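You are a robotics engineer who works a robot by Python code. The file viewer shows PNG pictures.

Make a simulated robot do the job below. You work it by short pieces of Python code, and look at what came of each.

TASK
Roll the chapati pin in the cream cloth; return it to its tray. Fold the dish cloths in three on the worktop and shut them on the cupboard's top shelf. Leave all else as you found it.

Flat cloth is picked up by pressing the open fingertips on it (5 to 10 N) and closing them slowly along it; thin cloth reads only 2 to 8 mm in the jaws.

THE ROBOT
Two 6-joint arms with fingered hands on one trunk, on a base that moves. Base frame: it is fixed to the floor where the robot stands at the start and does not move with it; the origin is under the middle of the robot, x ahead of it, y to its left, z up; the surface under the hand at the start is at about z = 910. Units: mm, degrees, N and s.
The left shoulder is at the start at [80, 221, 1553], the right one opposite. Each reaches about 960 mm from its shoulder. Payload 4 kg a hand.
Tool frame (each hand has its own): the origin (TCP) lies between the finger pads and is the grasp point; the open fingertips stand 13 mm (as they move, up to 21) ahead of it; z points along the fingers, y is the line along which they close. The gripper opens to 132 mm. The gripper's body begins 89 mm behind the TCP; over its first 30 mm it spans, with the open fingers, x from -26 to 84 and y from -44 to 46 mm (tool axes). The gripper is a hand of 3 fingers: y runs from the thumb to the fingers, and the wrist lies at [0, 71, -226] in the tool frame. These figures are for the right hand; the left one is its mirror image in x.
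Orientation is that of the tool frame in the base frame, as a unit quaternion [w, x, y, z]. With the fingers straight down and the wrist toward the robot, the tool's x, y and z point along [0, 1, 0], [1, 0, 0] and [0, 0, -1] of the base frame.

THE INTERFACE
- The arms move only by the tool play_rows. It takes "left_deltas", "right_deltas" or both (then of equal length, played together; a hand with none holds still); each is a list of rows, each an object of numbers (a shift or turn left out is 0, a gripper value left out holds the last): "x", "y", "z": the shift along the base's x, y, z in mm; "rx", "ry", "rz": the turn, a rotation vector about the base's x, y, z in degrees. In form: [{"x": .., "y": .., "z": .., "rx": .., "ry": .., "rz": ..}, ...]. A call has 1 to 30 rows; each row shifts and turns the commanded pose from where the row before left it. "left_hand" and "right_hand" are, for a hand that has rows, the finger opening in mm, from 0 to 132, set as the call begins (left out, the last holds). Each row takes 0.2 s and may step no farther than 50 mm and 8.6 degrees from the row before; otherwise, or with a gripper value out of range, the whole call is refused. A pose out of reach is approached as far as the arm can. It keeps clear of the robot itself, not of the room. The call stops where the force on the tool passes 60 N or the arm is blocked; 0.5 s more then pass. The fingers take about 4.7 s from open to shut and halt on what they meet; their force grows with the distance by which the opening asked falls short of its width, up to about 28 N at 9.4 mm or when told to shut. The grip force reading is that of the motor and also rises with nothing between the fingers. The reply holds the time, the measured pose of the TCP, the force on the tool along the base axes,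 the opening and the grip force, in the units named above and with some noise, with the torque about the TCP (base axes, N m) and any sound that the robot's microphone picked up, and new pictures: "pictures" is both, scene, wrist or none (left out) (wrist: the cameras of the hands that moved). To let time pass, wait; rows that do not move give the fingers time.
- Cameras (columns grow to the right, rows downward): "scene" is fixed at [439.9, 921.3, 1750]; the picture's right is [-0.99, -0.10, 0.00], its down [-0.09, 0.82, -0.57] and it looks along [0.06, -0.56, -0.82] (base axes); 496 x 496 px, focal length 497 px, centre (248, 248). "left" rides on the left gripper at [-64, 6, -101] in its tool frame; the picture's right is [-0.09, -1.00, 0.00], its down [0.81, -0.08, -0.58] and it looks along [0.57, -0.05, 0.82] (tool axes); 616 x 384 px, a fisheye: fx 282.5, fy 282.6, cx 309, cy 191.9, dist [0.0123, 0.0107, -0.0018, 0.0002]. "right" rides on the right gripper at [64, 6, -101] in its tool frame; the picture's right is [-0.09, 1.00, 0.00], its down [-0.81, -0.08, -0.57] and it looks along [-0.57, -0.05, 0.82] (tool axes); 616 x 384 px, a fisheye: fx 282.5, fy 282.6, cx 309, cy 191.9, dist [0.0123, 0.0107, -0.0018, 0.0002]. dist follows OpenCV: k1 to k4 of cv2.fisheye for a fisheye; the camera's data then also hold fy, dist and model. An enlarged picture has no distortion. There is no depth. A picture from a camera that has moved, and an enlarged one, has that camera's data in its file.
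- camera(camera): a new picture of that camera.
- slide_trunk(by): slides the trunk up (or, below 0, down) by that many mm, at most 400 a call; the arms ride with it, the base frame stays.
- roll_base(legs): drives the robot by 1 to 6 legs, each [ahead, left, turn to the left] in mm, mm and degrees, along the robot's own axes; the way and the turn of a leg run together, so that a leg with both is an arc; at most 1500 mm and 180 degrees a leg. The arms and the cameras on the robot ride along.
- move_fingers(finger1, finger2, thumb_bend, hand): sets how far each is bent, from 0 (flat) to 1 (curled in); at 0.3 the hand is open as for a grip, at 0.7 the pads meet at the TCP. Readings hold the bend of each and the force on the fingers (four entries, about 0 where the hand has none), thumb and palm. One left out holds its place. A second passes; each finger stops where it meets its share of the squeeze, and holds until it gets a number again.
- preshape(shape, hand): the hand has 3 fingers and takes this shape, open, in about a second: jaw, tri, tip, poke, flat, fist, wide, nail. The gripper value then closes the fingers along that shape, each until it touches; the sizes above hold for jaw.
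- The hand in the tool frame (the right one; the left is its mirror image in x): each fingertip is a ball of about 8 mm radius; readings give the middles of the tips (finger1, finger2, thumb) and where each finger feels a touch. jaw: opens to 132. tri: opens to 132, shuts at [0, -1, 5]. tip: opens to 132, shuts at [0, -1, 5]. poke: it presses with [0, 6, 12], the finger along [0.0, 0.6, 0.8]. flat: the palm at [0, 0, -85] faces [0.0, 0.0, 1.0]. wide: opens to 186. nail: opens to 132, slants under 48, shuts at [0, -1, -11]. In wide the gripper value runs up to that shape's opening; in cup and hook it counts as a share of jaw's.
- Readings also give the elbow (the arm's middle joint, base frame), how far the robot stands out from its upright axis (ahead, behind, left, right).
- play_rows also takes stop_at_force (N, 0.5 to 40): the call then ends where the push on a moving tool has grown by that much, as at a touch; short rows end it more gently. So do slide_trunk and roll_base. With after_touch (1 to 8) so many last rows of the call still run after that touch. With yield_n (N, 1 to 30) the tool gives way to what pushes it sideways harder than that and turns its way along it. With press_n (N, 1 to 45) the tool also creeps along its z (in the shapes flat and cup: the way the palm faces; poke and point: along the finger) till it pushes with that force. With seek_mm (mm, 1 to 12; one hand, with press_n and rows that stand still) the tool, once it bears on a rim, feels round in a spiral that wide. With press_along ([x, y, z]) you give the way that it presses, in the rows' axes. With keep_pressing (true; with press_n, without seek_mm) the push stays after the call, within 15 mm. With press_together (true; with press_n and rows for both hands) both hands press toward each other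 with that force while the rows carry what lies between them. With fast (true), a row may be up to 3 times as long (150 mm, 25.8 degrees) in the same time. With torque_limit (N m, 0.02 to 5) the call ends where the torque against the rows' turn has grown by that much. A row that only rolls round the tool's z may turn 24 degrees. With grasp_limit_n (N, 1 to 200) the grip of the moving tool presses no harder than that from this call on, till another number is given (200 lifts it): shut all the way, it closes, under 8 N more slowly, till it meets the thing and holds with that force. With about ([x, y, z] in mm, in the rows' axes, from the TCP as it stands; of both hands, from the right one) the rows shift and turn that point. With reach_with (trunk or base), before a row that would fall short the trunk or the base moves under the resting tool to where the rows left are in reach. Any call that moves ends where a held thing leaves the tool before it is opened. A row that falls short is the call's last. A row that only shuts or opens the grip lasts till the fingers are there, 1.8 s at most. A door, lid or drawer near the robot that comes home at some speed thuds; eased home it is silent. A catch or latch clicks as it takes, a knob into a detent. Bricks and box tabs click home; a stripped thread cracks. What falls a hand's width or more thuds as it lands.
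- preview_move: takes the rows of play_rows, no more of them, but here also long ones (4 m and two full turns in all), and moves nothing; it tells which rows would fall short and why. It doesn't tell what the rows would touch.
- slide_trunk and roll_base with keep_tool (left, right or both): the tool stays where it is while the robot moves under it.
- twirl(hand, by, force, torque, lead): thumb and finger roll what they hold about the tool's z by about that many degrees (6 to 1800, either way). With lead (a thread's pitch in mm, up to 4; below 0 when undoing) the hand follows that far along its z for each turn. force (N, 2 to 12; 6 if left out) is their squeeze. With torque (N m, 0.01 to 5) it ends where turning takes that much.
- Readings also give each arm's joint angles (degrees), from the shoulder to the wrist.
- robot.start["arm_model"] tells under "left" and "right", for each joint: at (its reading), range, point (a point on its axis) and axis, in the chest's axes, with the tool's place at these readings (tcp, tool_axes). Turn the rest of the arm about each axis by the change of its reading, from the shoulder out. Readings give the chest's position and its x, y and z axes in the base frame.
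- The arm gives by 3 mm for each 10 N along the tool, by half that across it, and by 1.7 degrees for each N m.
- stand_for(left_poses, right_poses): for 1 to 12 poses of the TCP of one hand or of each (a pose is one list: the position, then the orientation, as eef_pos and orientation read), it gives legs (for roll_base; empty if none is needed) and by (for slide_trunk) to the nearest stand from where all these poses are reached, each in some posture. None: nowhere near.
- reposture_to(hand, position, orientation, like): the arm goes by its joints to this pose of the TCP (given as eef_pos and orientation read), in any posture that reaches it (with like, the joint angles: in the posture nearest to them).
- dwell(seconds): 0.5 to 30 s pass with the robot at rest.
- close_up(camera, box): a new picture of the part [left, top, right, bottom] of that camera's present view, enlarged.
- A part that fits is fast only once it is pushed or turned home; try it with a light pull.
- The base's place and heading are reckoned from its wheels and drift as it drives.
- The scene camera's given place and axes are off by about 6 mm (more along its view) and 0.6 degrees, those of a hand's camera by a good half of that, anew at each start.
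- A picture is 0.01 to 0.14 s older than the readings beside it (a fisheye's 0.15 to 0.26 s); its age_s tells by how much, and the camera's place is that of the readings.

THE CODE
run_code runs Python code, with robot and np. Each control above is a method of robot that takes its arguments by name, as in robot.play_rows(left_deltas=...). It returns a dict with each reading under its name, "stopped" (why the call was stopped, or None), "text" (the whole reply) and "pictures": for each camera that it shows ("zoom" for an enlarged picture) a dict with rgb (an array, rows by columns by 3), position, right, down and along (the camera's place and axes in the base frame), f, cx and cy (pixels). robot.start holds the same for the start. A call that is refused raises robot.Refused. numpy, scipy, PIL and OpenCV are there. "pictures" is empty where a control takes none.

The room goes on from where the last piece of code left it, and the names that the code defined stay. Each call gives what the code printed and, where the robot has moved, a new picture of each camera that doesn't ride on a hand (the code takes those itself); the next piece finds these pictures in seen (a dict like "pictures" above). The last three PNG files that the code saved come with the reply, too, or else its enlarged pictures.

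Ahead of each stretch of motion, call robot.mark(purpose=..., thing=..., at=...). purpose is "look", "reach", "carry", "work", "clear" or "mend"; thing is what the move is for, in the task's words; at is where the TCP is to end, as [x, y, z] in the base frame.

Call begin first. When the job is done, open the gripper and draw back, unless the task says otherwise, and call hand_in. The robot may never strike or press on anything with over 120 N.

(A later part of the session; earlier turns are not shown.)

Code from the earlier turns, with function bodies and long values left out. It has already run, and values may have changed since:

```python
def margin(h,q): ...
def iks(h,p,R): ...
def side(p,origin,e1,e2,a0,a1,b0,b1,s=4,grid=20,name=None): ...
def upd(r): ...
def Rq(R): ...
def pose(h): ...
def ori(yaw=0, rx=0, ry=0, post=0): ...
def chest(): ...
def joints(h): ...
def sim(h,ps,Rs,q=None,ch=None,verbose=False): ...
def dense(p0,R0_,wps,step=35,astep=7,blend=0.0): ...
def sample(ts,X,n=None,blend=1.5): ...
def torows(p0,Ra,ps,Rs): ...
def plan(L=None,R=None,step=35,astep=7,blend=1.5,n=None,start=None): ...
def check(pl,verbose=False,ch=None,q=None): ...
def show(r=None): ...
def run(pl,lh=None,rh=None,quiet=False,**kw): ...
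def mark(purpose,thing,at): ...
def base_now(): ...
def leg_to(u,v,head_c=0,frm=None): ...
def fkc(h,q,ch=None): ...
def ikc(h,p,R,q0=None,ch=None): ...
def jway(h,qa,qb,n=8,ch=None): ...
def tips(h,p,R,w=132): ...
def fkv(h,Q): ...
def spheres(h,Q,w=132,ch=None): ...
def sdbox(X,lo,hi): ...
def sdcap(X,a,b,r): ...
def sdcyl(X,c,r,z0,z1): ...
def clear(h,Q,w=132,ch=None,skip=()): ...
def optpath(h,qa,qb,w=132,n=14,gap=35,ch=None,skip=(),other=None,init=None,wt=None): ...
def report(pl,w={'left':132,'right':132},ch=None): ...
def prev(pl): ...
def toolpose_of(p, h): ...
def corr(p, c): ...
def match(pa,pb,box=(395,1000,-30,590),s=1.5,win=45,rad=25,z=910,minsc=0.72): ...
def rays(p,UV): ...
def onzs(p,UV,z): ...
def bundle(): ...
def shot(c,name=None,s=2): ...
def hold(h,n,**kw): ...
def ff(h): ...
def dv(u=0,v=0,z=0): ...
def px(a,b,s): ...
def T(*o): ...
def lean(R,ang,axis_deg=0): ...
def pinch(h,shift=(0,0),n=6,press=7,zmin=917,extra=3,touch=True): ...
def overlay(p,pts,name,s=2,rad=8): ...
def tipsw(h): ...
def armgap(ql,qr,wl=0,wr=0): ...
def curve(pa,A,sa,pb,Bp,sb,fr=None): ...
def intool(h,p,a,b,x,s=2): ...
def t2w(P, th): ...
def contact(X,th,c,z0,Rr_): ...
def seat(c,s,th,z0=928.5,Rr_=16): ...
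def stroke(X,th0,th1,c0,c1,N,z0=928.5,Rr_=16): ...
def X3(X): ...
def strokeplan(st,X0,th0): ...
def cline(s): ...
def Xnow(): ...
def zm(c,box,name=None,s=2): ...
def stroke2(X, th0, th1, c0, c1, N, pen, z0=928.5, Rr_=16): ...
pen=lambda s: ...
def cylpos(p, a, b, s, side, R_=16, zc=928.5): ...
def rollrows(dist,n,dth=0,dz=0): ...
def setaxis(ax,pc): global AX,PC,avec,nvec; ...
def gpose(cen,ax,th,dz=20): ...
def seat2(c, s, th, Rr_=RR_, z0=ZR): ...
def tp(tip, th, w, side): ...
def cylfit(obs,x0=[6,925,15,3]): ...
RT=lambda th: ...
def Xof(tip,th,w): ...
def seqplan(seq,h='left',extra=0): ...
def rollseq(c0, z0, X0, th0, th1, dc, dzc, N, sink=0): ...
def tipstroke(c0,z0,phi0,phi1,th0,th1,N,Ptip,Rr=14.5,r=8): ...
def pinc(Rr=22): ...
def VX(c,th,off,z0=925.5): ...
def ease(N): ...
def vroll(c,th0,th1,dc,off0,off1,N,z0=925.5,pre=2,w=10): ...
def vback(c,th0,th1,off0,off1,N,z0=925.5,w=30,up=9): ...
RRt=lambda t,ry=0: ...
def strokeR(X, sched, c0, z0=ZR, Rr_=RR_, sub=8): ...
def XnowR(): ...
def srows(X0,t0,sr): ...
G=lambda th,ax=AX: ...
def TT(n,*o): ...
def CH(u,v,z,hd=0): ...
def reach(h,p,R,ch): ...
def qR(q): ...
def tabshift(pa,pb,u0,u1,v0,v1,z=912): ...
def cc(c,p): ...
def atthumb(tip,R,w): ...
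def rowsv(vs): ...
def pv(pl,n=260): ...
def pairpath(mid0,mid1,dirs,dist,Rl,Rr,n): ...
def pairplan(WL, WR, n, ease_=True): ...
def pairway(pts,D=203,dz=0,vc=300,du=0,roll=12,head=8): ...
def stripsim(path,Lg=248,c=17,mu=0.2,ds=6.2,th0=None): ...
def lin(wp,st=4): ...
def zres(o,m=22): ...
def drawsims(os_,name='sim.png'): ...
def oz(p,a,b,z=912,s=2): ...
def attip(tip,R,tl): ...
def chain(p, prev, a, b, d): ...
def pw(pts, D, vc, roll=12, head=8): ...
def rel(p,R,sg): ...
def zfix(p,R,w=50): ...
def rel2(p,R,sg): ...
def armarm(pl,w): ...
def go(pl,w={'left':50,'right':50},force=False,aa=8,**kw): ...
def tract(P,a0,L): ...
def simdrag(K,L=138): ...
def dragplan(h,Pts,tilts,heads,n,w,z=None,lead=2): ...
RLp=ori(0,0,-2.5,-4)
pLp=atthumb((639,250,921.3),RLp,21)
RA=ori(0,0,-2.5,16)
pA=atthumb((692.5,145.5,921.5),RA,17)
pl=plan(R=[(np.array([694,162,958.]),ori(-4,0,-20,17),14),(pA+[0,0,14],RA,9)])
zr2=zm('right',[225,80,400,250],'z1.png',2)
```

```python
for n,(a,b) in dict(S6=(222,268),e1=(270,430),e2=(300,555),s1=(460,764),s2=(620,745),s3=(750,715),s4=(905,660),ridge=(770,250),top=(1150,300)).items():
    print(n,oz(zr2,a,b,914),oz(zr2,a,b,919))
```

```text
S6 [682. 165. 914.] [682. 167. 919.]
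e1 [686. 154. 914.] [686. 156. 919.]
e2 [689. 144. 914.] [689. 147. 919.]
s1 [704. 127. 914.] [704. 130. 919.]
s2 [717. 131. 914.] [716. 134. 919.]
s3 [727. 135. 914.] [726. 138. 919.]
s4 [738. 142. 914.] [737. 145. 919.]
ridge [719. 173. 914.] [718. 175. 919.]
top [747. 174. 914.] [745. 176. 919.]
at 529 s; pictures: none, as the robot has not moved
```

```python
p,R=pose('right');q=np.array([708.2,152,926.5])
pl=plan(R=[(q+[0,0,4],RA,4),(q+[0,0,-2],RA,2.5)])
r=go(pl,w={'left':26,'right':16},stop_at_force=4)
ff('right');print(tipsw('right'))
if r is not None:
    r=upd(robot.play_rows(right_deltas=[{}]*2,press_n=7))
    ff('right')
    r=upd(robot.play_rows(right_deltas=[{}]*7,right_hand=0,press_n=7))
    show(r);ff('right');print(tipsw('right'))
zr2=zm('right',[225,80,400,250],'z1.png',2);zl2=zm('left',[200,0,360,130],'z2.png',2)
```

```text
right rows 7 maxerr 0.1 margin [ 98.  78.  20. 159.   4. 165.] qend [  -9.   46.   22.   -4. -106.   -7.] dq 2 minelbow z 1301 minwrist z 1153
right {'counter': 0, 'wall': 176, 'wok': 109, 'wokh': 320, 'wokl': 136, 'hob': 162, 'tray': 243}
arm-arm 120 (np.int64(6), np.int64(0), np.int64(6))
STOPPED stopped in row 7 (right hand): the force on the tool changed by as much as was asked; the commanded pose now lies on the row's line, as far along as the tool got
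left [650.2 371.6 960.7] z [0.43, -0.61, -0.67] y [0.5, -0.46, 0.74] F [ 1.   3.4 -3.4] w 25.7 gf 0.1 q [ -6.   5.  90.  10. -93. -43.]
right [708.6 152.2 926.3] z [0.04, 0.01, -1.0] y [0.96, 0.28, 0.04] F [-0.  -0.6  1.6] w 16.8 gf 0.0 q [  -9.   44.   28.   -5. -109.   -8.]
t 531.3 chest [  98.4  297.6 1546.9] {}
right ff [0.0, 0.0, 0.1, 0.0, 0.1, 0.0] tips [[11.9, 16.8, 5.7], [-11.4, 15.8, 6.0], [-0.3, -17.1, 4.0]] bend [0.65, 0.65, 0.65]
[[721.6 168.4 921.3]
 [727.2 145.8 920.9]
 [692.5 147.2 921.6]]
right ff [0.0, 0.1, 0.1, 0.0, 0.0, 0.0] tips [[11.9, 16.8, 5.7], [-11.4, 15.8, 6.0], [-0.3, -17.1, 4.0]] bend [0.65, 0.65, 0.65]
left [649.8 371.7 960.7] z [0.43, -0.61, -0.67] y [0.5, -0.46, 0.74] F [ 1.1  3.  -3.7] w 25.7 gf 0.0 q [ -6.   5.  90.  10. -93. -42.]
right [709.2 152.3 923.8] z [0.04, 0.01, -1.0] y [0.96, 0.28, 0.05] F [ 0.8 -0.3  2.2] w 0.0 gf 27.7 q [  -9.   44.   27.   -5. -108.   -7.]
t 534.7 chest [  98.1  297.7 1546.9] {}
right ff [0.0, 0.1, 0.1, 0.0, 0.0, 0.1] tips [[11.4, -2.3, 3.6], [-12.5, -2.1, 3.5], [-0.1, 0.8, 0.7]] bend [0.74, 0.74, 0.7]
[[704.  162.7 920.1]
 [710.9 139.8 920.2]
 [710.1 152.5 923.1]]
at 537 s; pictures: scene, z1.png, z2.png
```

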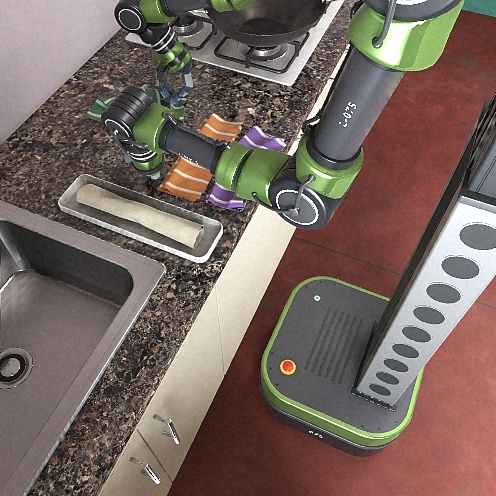

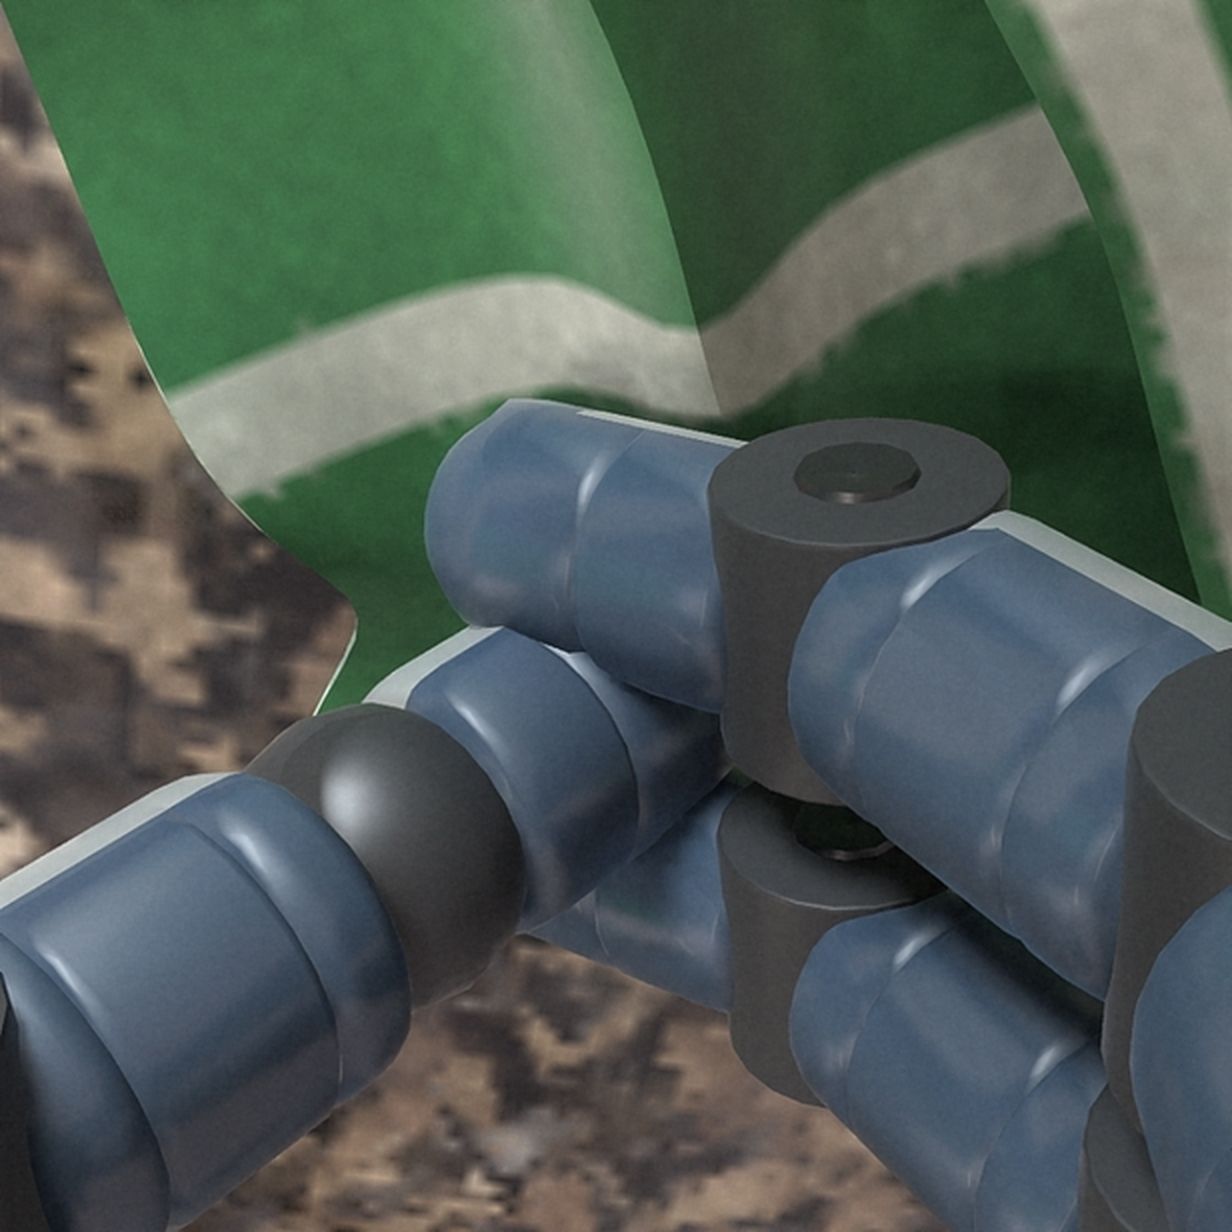

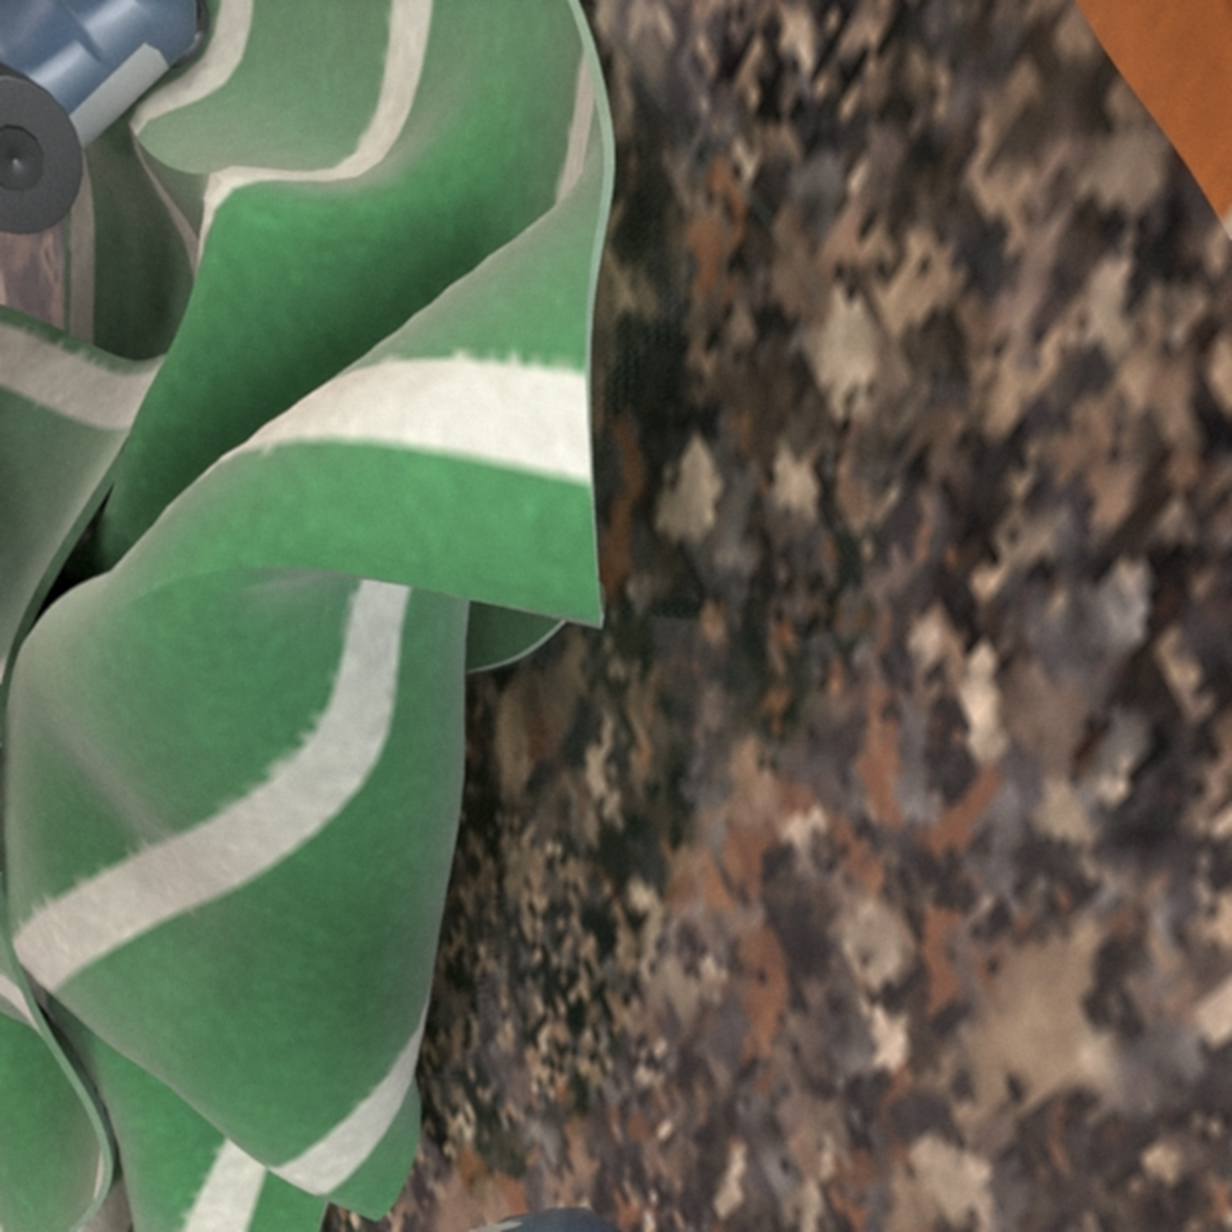

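```python
p,R=pose('right')
RLp=ori(0,0,-4,-4)
pLp=atthumb((630,250,921),RLp,24);print(pLp,reach('left',pLp,RLp,CH(98,297.7,1547)),reach('left',pLp+[0,0,20],RLp,CH(98,297.7,1547)))
pl=plan(R=[(p+[-3,-1,14],ori(-2,0,-9,16),10),(np.array([700,135,975.]),ori(-6,0,-30,18),18),(np.array([700,118,1005.]),ori(-8,0,-42,18),14)],
        L=[(np.array([640,340,972.]),ori(6,0,-40,-36),8)])
mark('mend','green dish cloth, near edge',(700,118,1005))
r=go(pl,w={'left':26,'right':0})
pr=shot('right','r.png',2);zr2=zm('right',[170,0,410,210],'z1.png',2);zl2=zm('left',[170,0,400,200],'z2.png',2)
```

```text
[650.6 248.6 926.4] [array([ -27.,   43.,   28.,   14., -105.,   23.])] [array([ -27.,   40.,   38.,   14., -111.,   24.])]
left rows 9 maxerr 0.1 margin [ 91.  70.  53. 155.  15. 130.] qend [ -16.    5.   94.    4. -100.  -14.] dq 4 minelbow z 1176 minwrist z 1165
right rows 9 maxerr 0.2 margin [ 98.  75.  29. 158.   1. 162.] qend [  -1.    9.   94.    6. -102.  -10.] dq 15 minelbow z 1182 minwrist z 1157
left {'counter': 24, 'wall': 337, 'wok': 289, 'wokh': 511, 'wokl': 361, 'hob': 356, 'tray': 42}
right {'counter': 3, 'wall': 184, 'wok': 43, 'wokh': 249, 'wokl': 129, 'hob': 139, 'tray': 244}
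arm-arm 121 (np.int64(0), np.int64(0), np.int64(6))
left [639.8 340.3 972.1] z [0.52, -0.38, -0.76] y [0.68, -0.36, 0.64] F [ 1.6  3.4 -3.7] w 25.7 gf 0.1 q [ -17.    4.   94.    4. -100.  -14.]
right [ 698.9  117.1 1005.4] z [0.63, 0.21, -0.74] y [0.74, 0.09, 0.66] F [ 0.3 -2.2 -3.1] w 0.0 gf 28.2 q [  -0.    8.   95.    6. -102.  -11.]
t 539.8 chest [  97.3  297.1 1546.9] {}
at 543 s; pictures: scene, r.png, z1.png, z2.png
```

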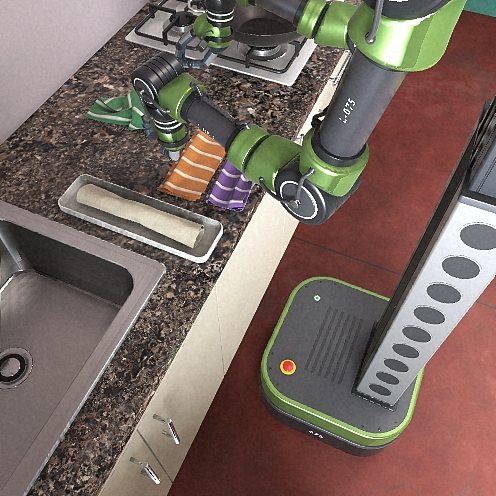

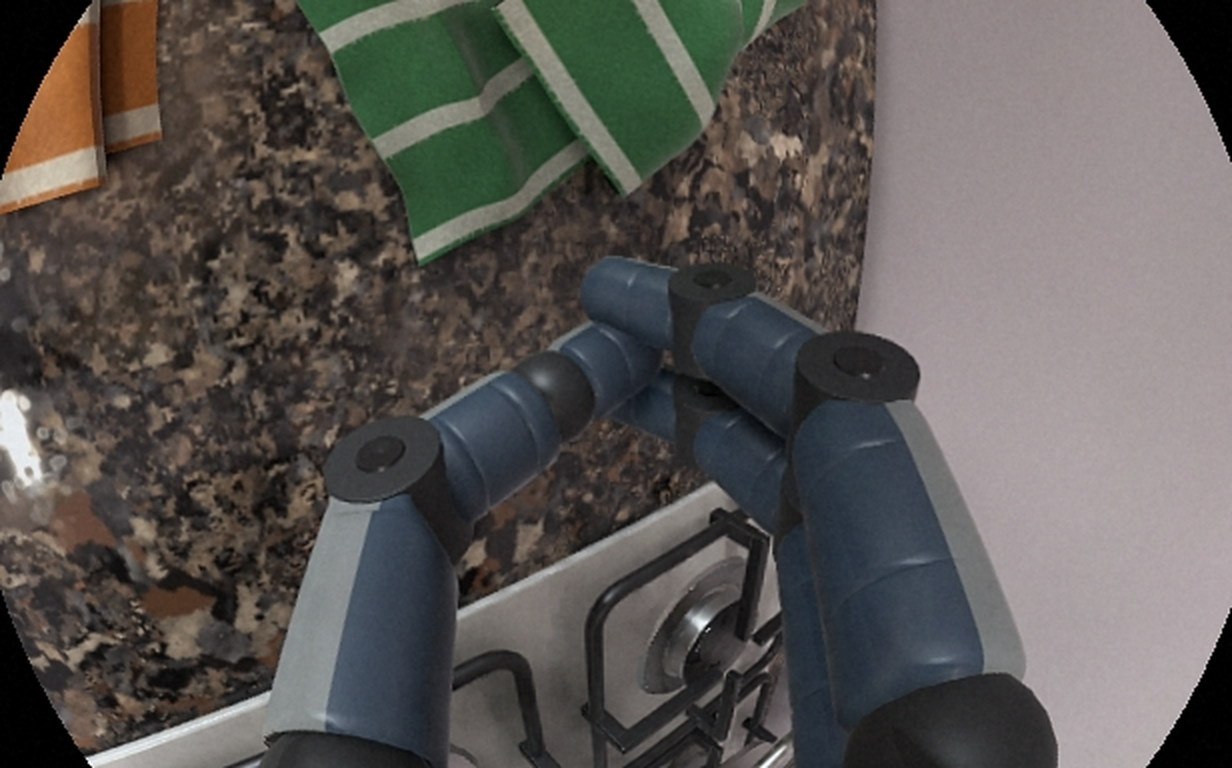

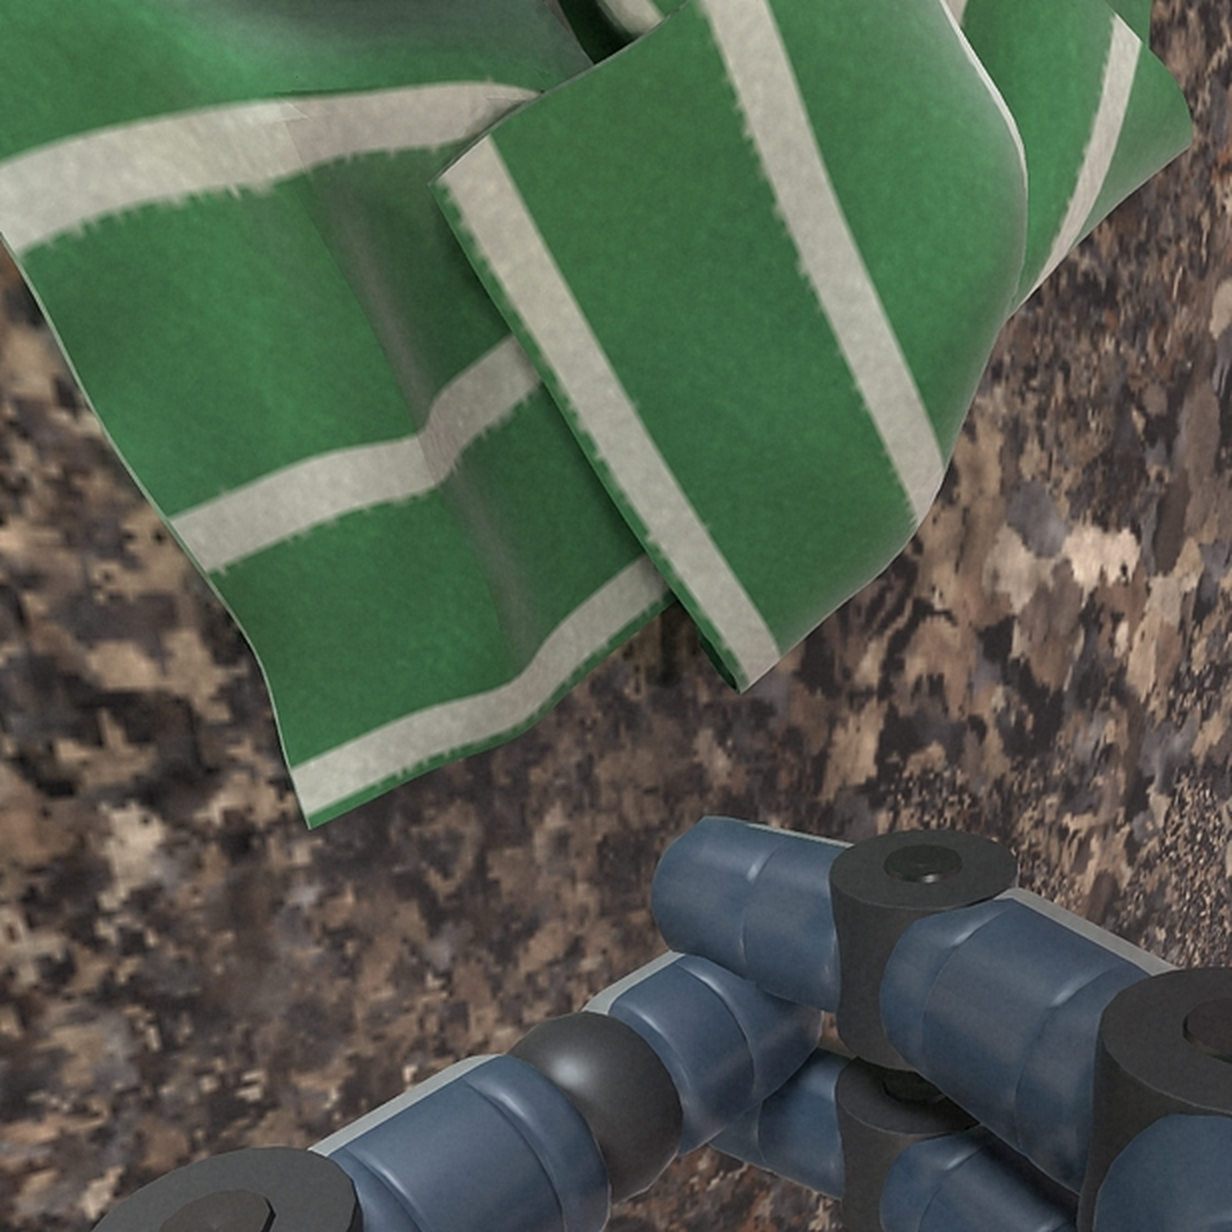

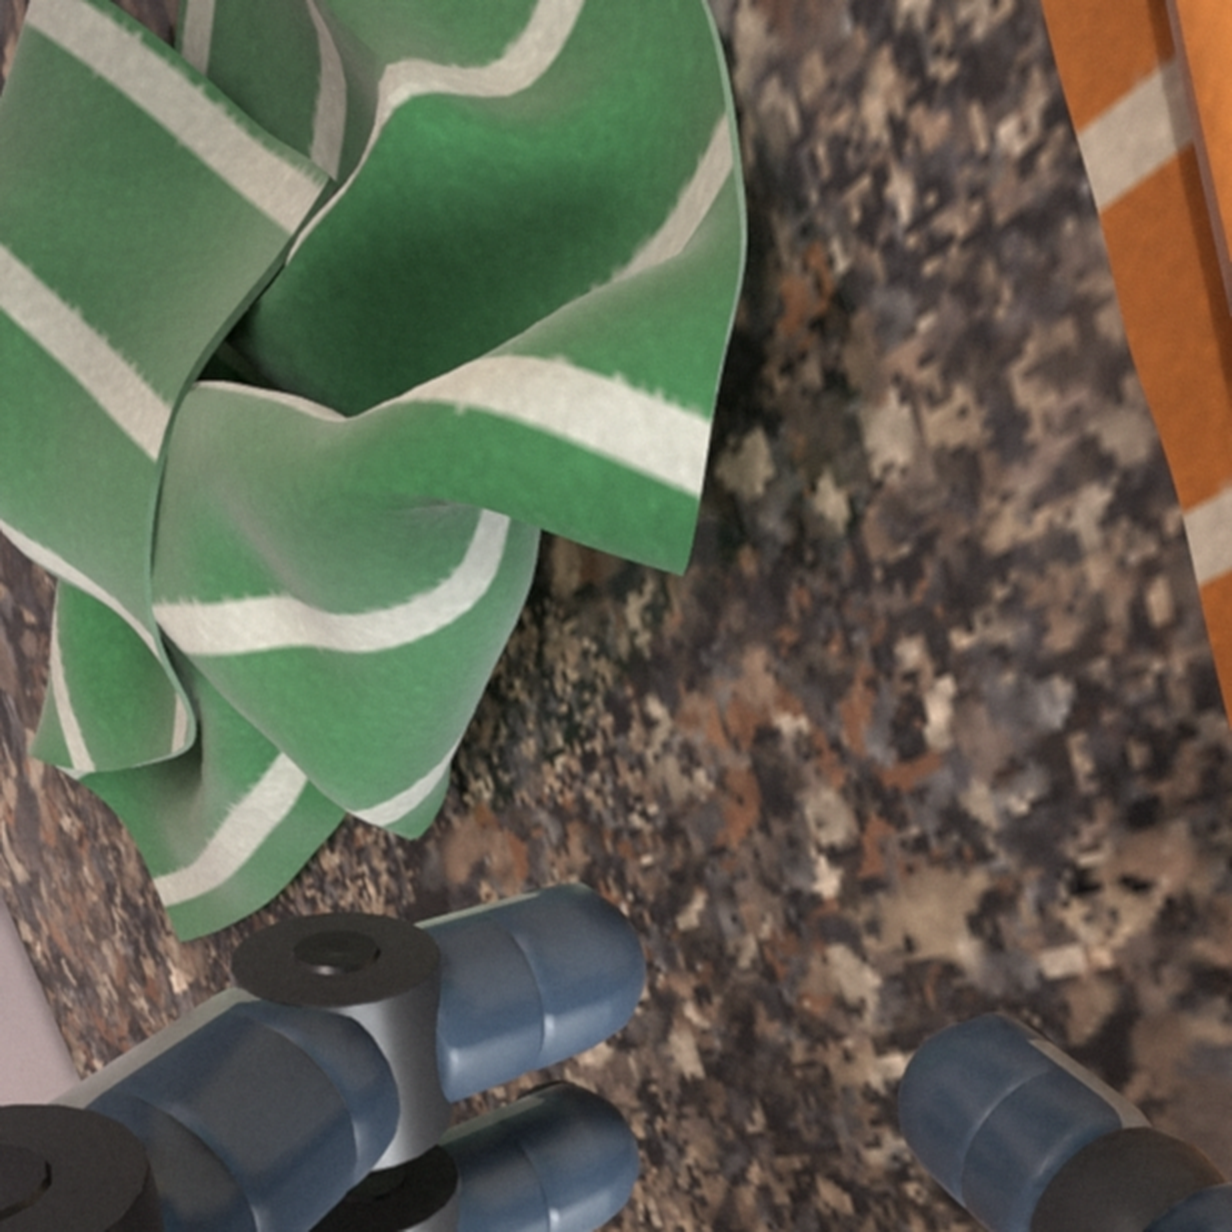

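```python
zl3=zl2
for z_ in(918,924,930,936): print(z_,'S4',oz(zl2,735,150,z_),'mid',oz(zl2,742,280,z_),'S3',oz(zl2,704,455,z_),'pk',oz(zl2,685,572,z_),'S3crest',oz(zl2,520,378,z_))
pl=plan(L=[(np.array([646,295,962.]),ori(3,0,-22,-18),18),(pLp+[2,4,26],ori(0,0,-7,-6),14)],R=[(np.array([712,112,1008.]),ori(-8,0,-42,18),4)],astep=7)
r=go(pl,w={'left':24,'right':24},rh=24,lh=24)
print(tipsw('left'))
zl2=zm('left',[200,60,400,260],'z2.png',2);pr=shot('right','r.png',2)
```

```text
918 S4 [650. 235. 918.] mid [653. 248. 918.] S3 [667. 263. 918.] pk [676. 275. 918.] S3crest [696. 239. 918.]
924 S4 [646. 239. 924.] mid [649. 251. 924.] S3 [662. 265. 924.] pk [671. 277. 924.] S3crest [690. 242. 924.]
930 S4 [642. 243. 930.] mid [645. 254. 930.] S3 [657. 268. 930.] pk [666. 279. 930.] S3crest [684. 246. 930.]
936 S4 [638. 246. 936.] mid [641. 257. 936.] S3 [653. 270. 936.] pk [660. 280. 936.] S3crest [678. 249. 936.]
left rows 9 maxerr 0.0 margin [ 80.  72.  44. 152.   0. 149.] qend [ -27.   36.   46.   12. -113.   23.] dq 9 minelbow z 1178 minwrist z 1185
right rows 9 maxerr 0.0 margin [107.  75.  53. 158.  13. 161.] qend [   0.   11.   92.    6. -102.  -11.] dq 0 minelbow z 1182 minwrist z 1220
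left {'counter': 26, 'wall': 250, 'wok': 157, 'wokh': 409, 'wokl': 223, 'hob': 229, 'tray': 95}
right {'counter': 70, 'wall': 276, 'wok': 40, 'wokh': 245, 'wokl': 118, 'hob': 137, 'tray': 321}
arm-arm 9 (np.int64(8), np.int64(6), np.int64(6))
left [652.7 251.8 952.8] z [0.12, -0.01, -0.99] y [0.99, -0.11, 0.12] F [ 2.1  3.8 -1.3] w 24.0 gf 0.0 q [ -28.   36.   48.   12. -114.   24.]
right [ 712.1  112.5 1008.5] z [0.64, 0.2, -0.74] y [0.74, 0.09, 0.66] F [-0.3 -1.8 -2.6] w 23.0 gf 0.1 q [   0.   10.   93.    5. -102.  -11.]
t 548.3 chest [  98.1  296.3 1546.9] {}
[[672.  237.1 950.2]
 [674.7 261.2 949.7]
 [631.7 253.8 946.5]]
at 548 s; pictures: scene, z2.png, r.png
```

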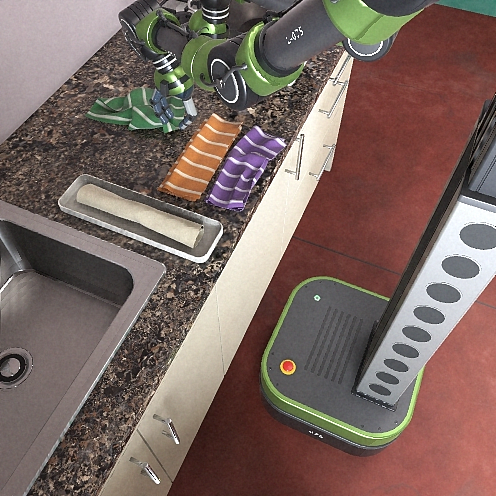

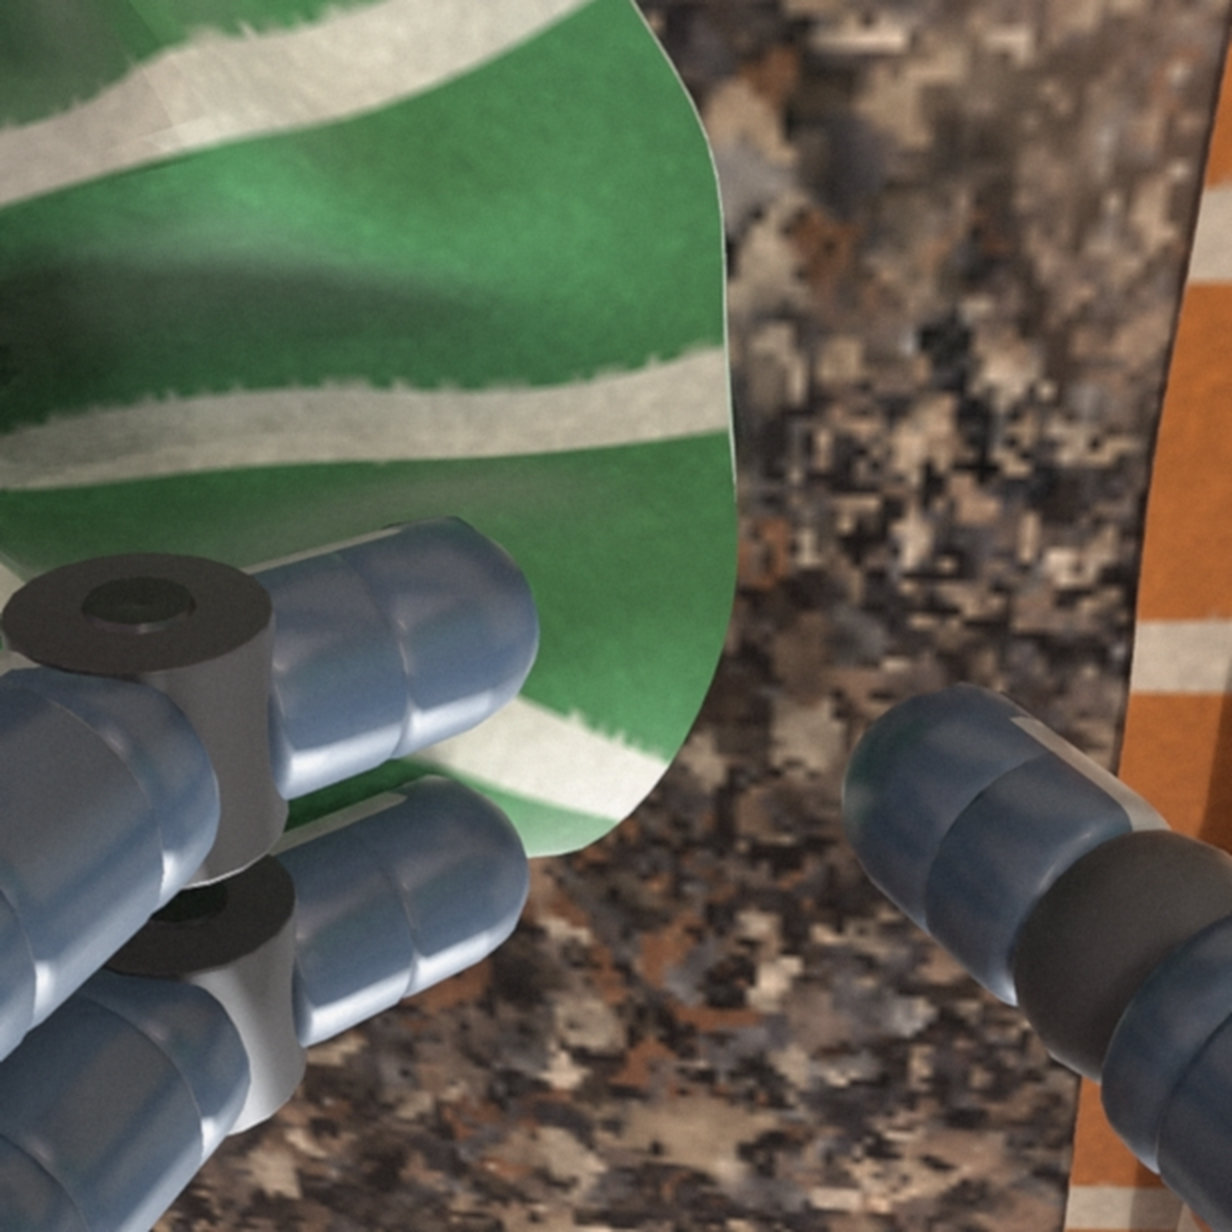

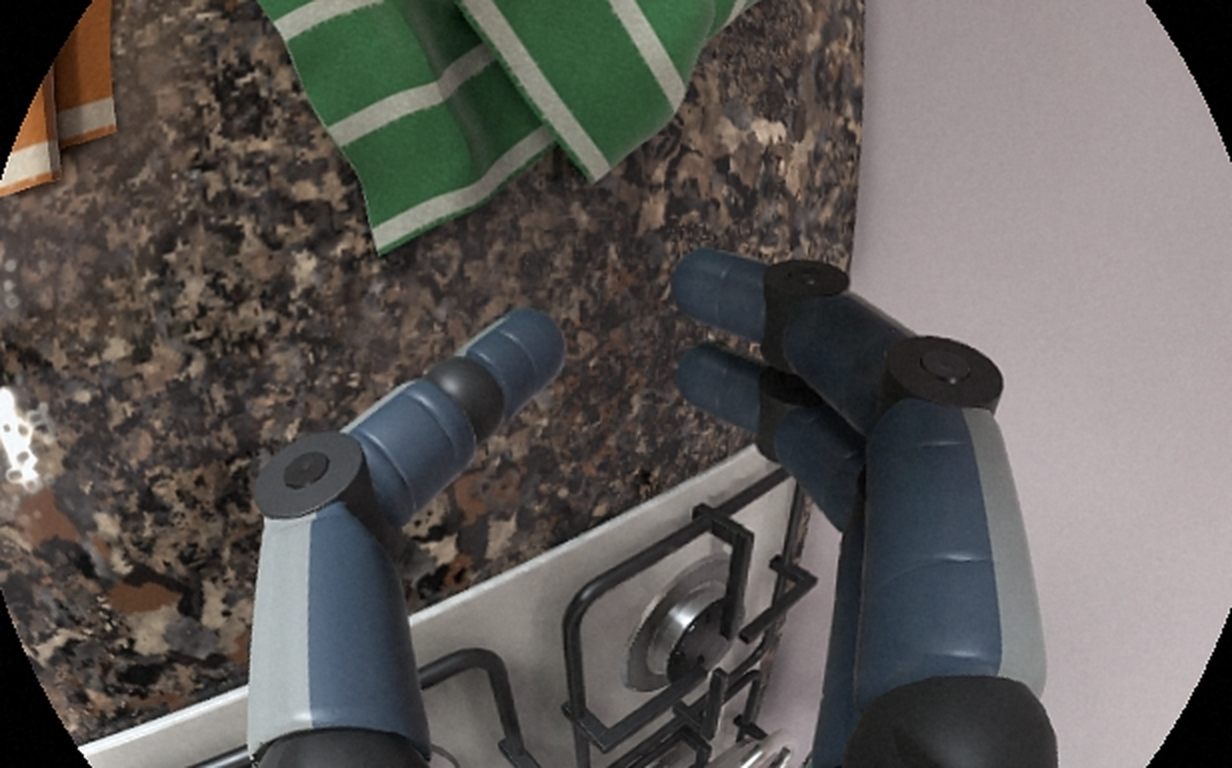

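```python
TT('S4',(zl2,727,388,2),(zl3,735,150,2))
TT('S3',(zl2,646,790,2),(zl3,704,455,2))
ps=zm('scene',[130,85,210,150],'z1.png',2)
for z_ in(918,924,930,936): print(z_,[oz(zl2,a,b,z_).tolist() for a,b in((715,170),(737,530),(722,650),(690,730),(580,850))])
```

```text
S4 [652.9 232.1 912.8] [0.1 0.1]
S3 [659.2 266.7 927.7] [0.1 0.1]
918 [[653.0, 212.0, 918.0], [651.0, 244.0, 918.0], [653.0, 256.0, 918.0], [656.0, 266.0, 918.0], [668.0, 281.0, 918.0]]
924 [[653.0, 211.0, 924.0], [651.0, 241.0, 924.0], [652.0, 253.0, 924.0], [655.0, 262.0, 924.0], [667.0, 277.0, 924.0]]
930 [[652.0, 210.0, 930.0], [650.0, 238.0, 930.0], [652.0, 250.0, 930.0], [655.0, 258.0, 930.0], [666.0, 273.0, 930.0]]
936 [[652.0, 209.0, 936.0], [650.0, 236.0, 936.0], [651.0, 247.0, 936.0], [654.0, 255.0, 936.0], [664.0, 268.0, 936.0]]
at 548 s; pictures: z1.png
```

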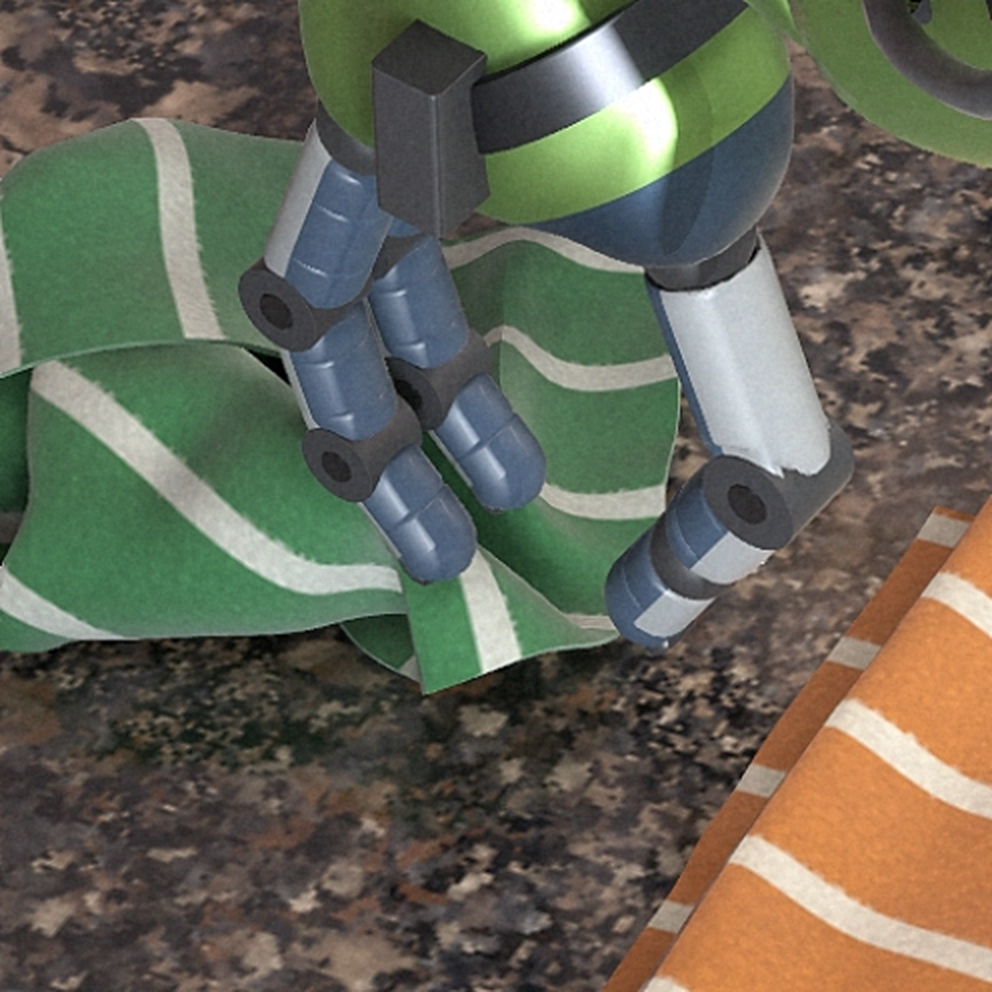

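```python
print('S1u',oz(ps,408,668,913.5),'flap edge',oz(ps,345,625,915),oz(ps,380,655,913.5))
TT('pk',(ps,424,694,2),(zl3,685,572,2))
TT('S3',(ps,503,667,2),(zl2,646,790,2))
print('S4',oz(ps,612,625,913),'S5',oz(ps,664,503,914),'S6',oz(ps,675,367,915))
ps2=zm('scene',[150,115,185,147],'z1.png',2)
```

```text
S1u [684. 259. 914.] flap edge [700. 255. 915.] [691. 258. 914.]
pk [667.4 277.8 928.4] [0.4 0.4]
S3 [658.2 265.4 929.2] [0.8 0.8]
S4 [654. 231. 913.] S5 [661. 197. 914.] S6 [678. 161. 915.]
at 548 s; pictures: z1.png
```

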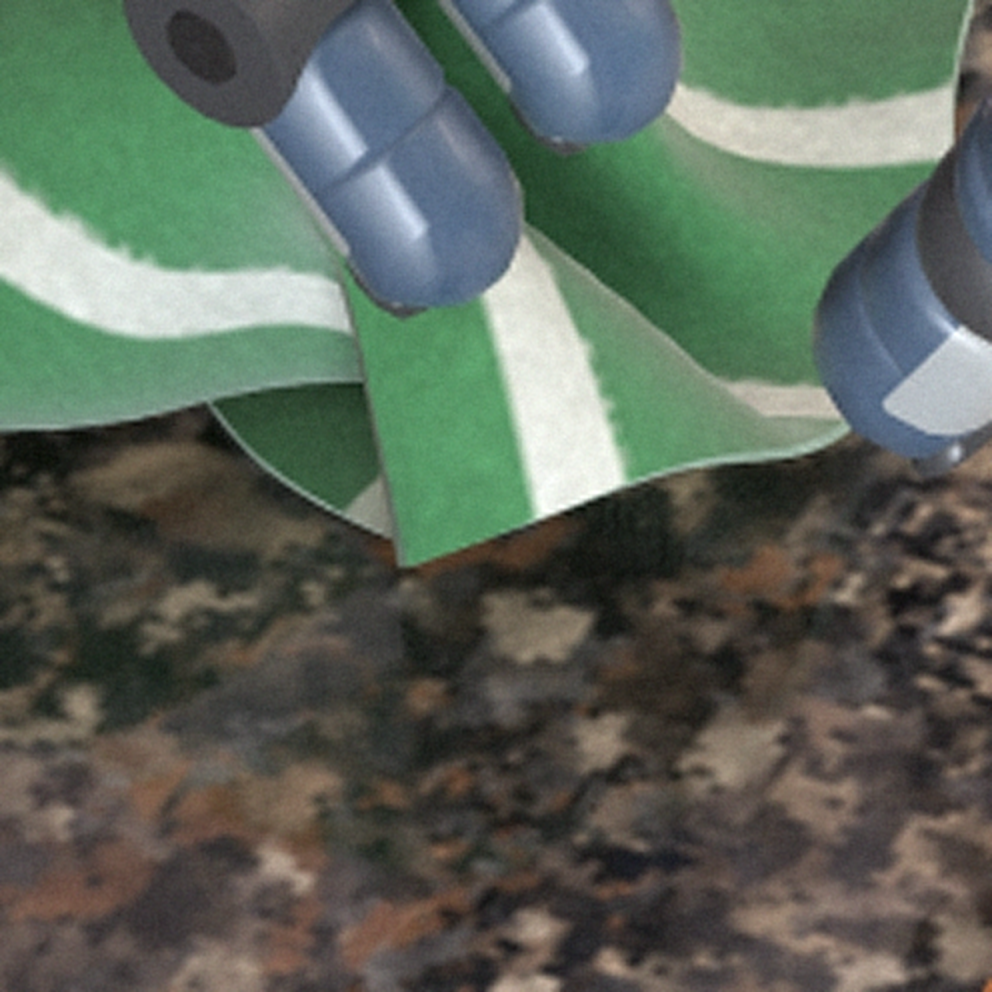

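```python
RLp=ori(0,0,-8,-27)
pLp=atthumb((645.5,265.5,920.8),RLp,24);print(pLp)
mark('mend','green dish cloth, near edge',pLp)
pl=plan(L=[(pLp+[0,0,20],RLp,8),(pLp+[0,0,4],RLp,6),(pLp+[0,0,-2],RLp,2.5)])
r=go(pl,w={'left':24,'right':24},stop_at_force=4)
ff('left');print(tipsw('left'))
zl2=zm('left',[220,90,400,260],'z2.png',2);ps=zm('scene',[140,100,200,150],'z1.png',2)
```

```text
[663.5 256.3 927.6]
left rows 10 maxerr 0.1 margin [ 79.  83.  32. 153.   2. 151.] qend [ -28.   41.   34.    1. -106.    1.] dq 7 minelbow z 1268 minwrist z 1159
left {'counter': 0, 'wall': 247, 'wok': 157, 'wokh': 408, 'wokl': 215, 'hob': 228, 'tray': 176}
arm-arm 10 (np.int64(0), np.int64(6), np.int64(6))
STOPPED stopped in row 10 (left hand): the force on the tool changed by as much as was asked; the commanded pose now lies on the row's line, as far along as the tool got
left [663.7 255.6 927.4] z [0.12, -0.06, -0.99] y [0.89, -0.45, 0.13] F [0.3 0.8 1.3] w 24.0 gf 0.1 q [ -28.   40.   35.    1. -108.    1.]
right [ 712.6  112.3 1008.3] z [0.64, 0.2, -0.74] y [0.74, 0.09, 0.66] F [ 0.1 -2.1 -2.8] w 23.0 gf 0.1 q [   0.   10.   93.    5. -102.  -11.]
t 551.0 chest [  98.4  296.3 1546.9] {}
left ff [0.0, 0.1, 0.0, 0.0, 0.8, 0.0] tips [[-12.6, 20.3, 5.1], [11.6, 20.3, 5.7], [-0.3, -21.7, 3.7]] bend [0.63, 0.63, 0.63]
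[[676.6 235.  925.1]
 [687.6 256.6 924.4]
 [644.8 264.8 920.8]]
at 551 s; pictures: scene, z2.png, z1.png
```

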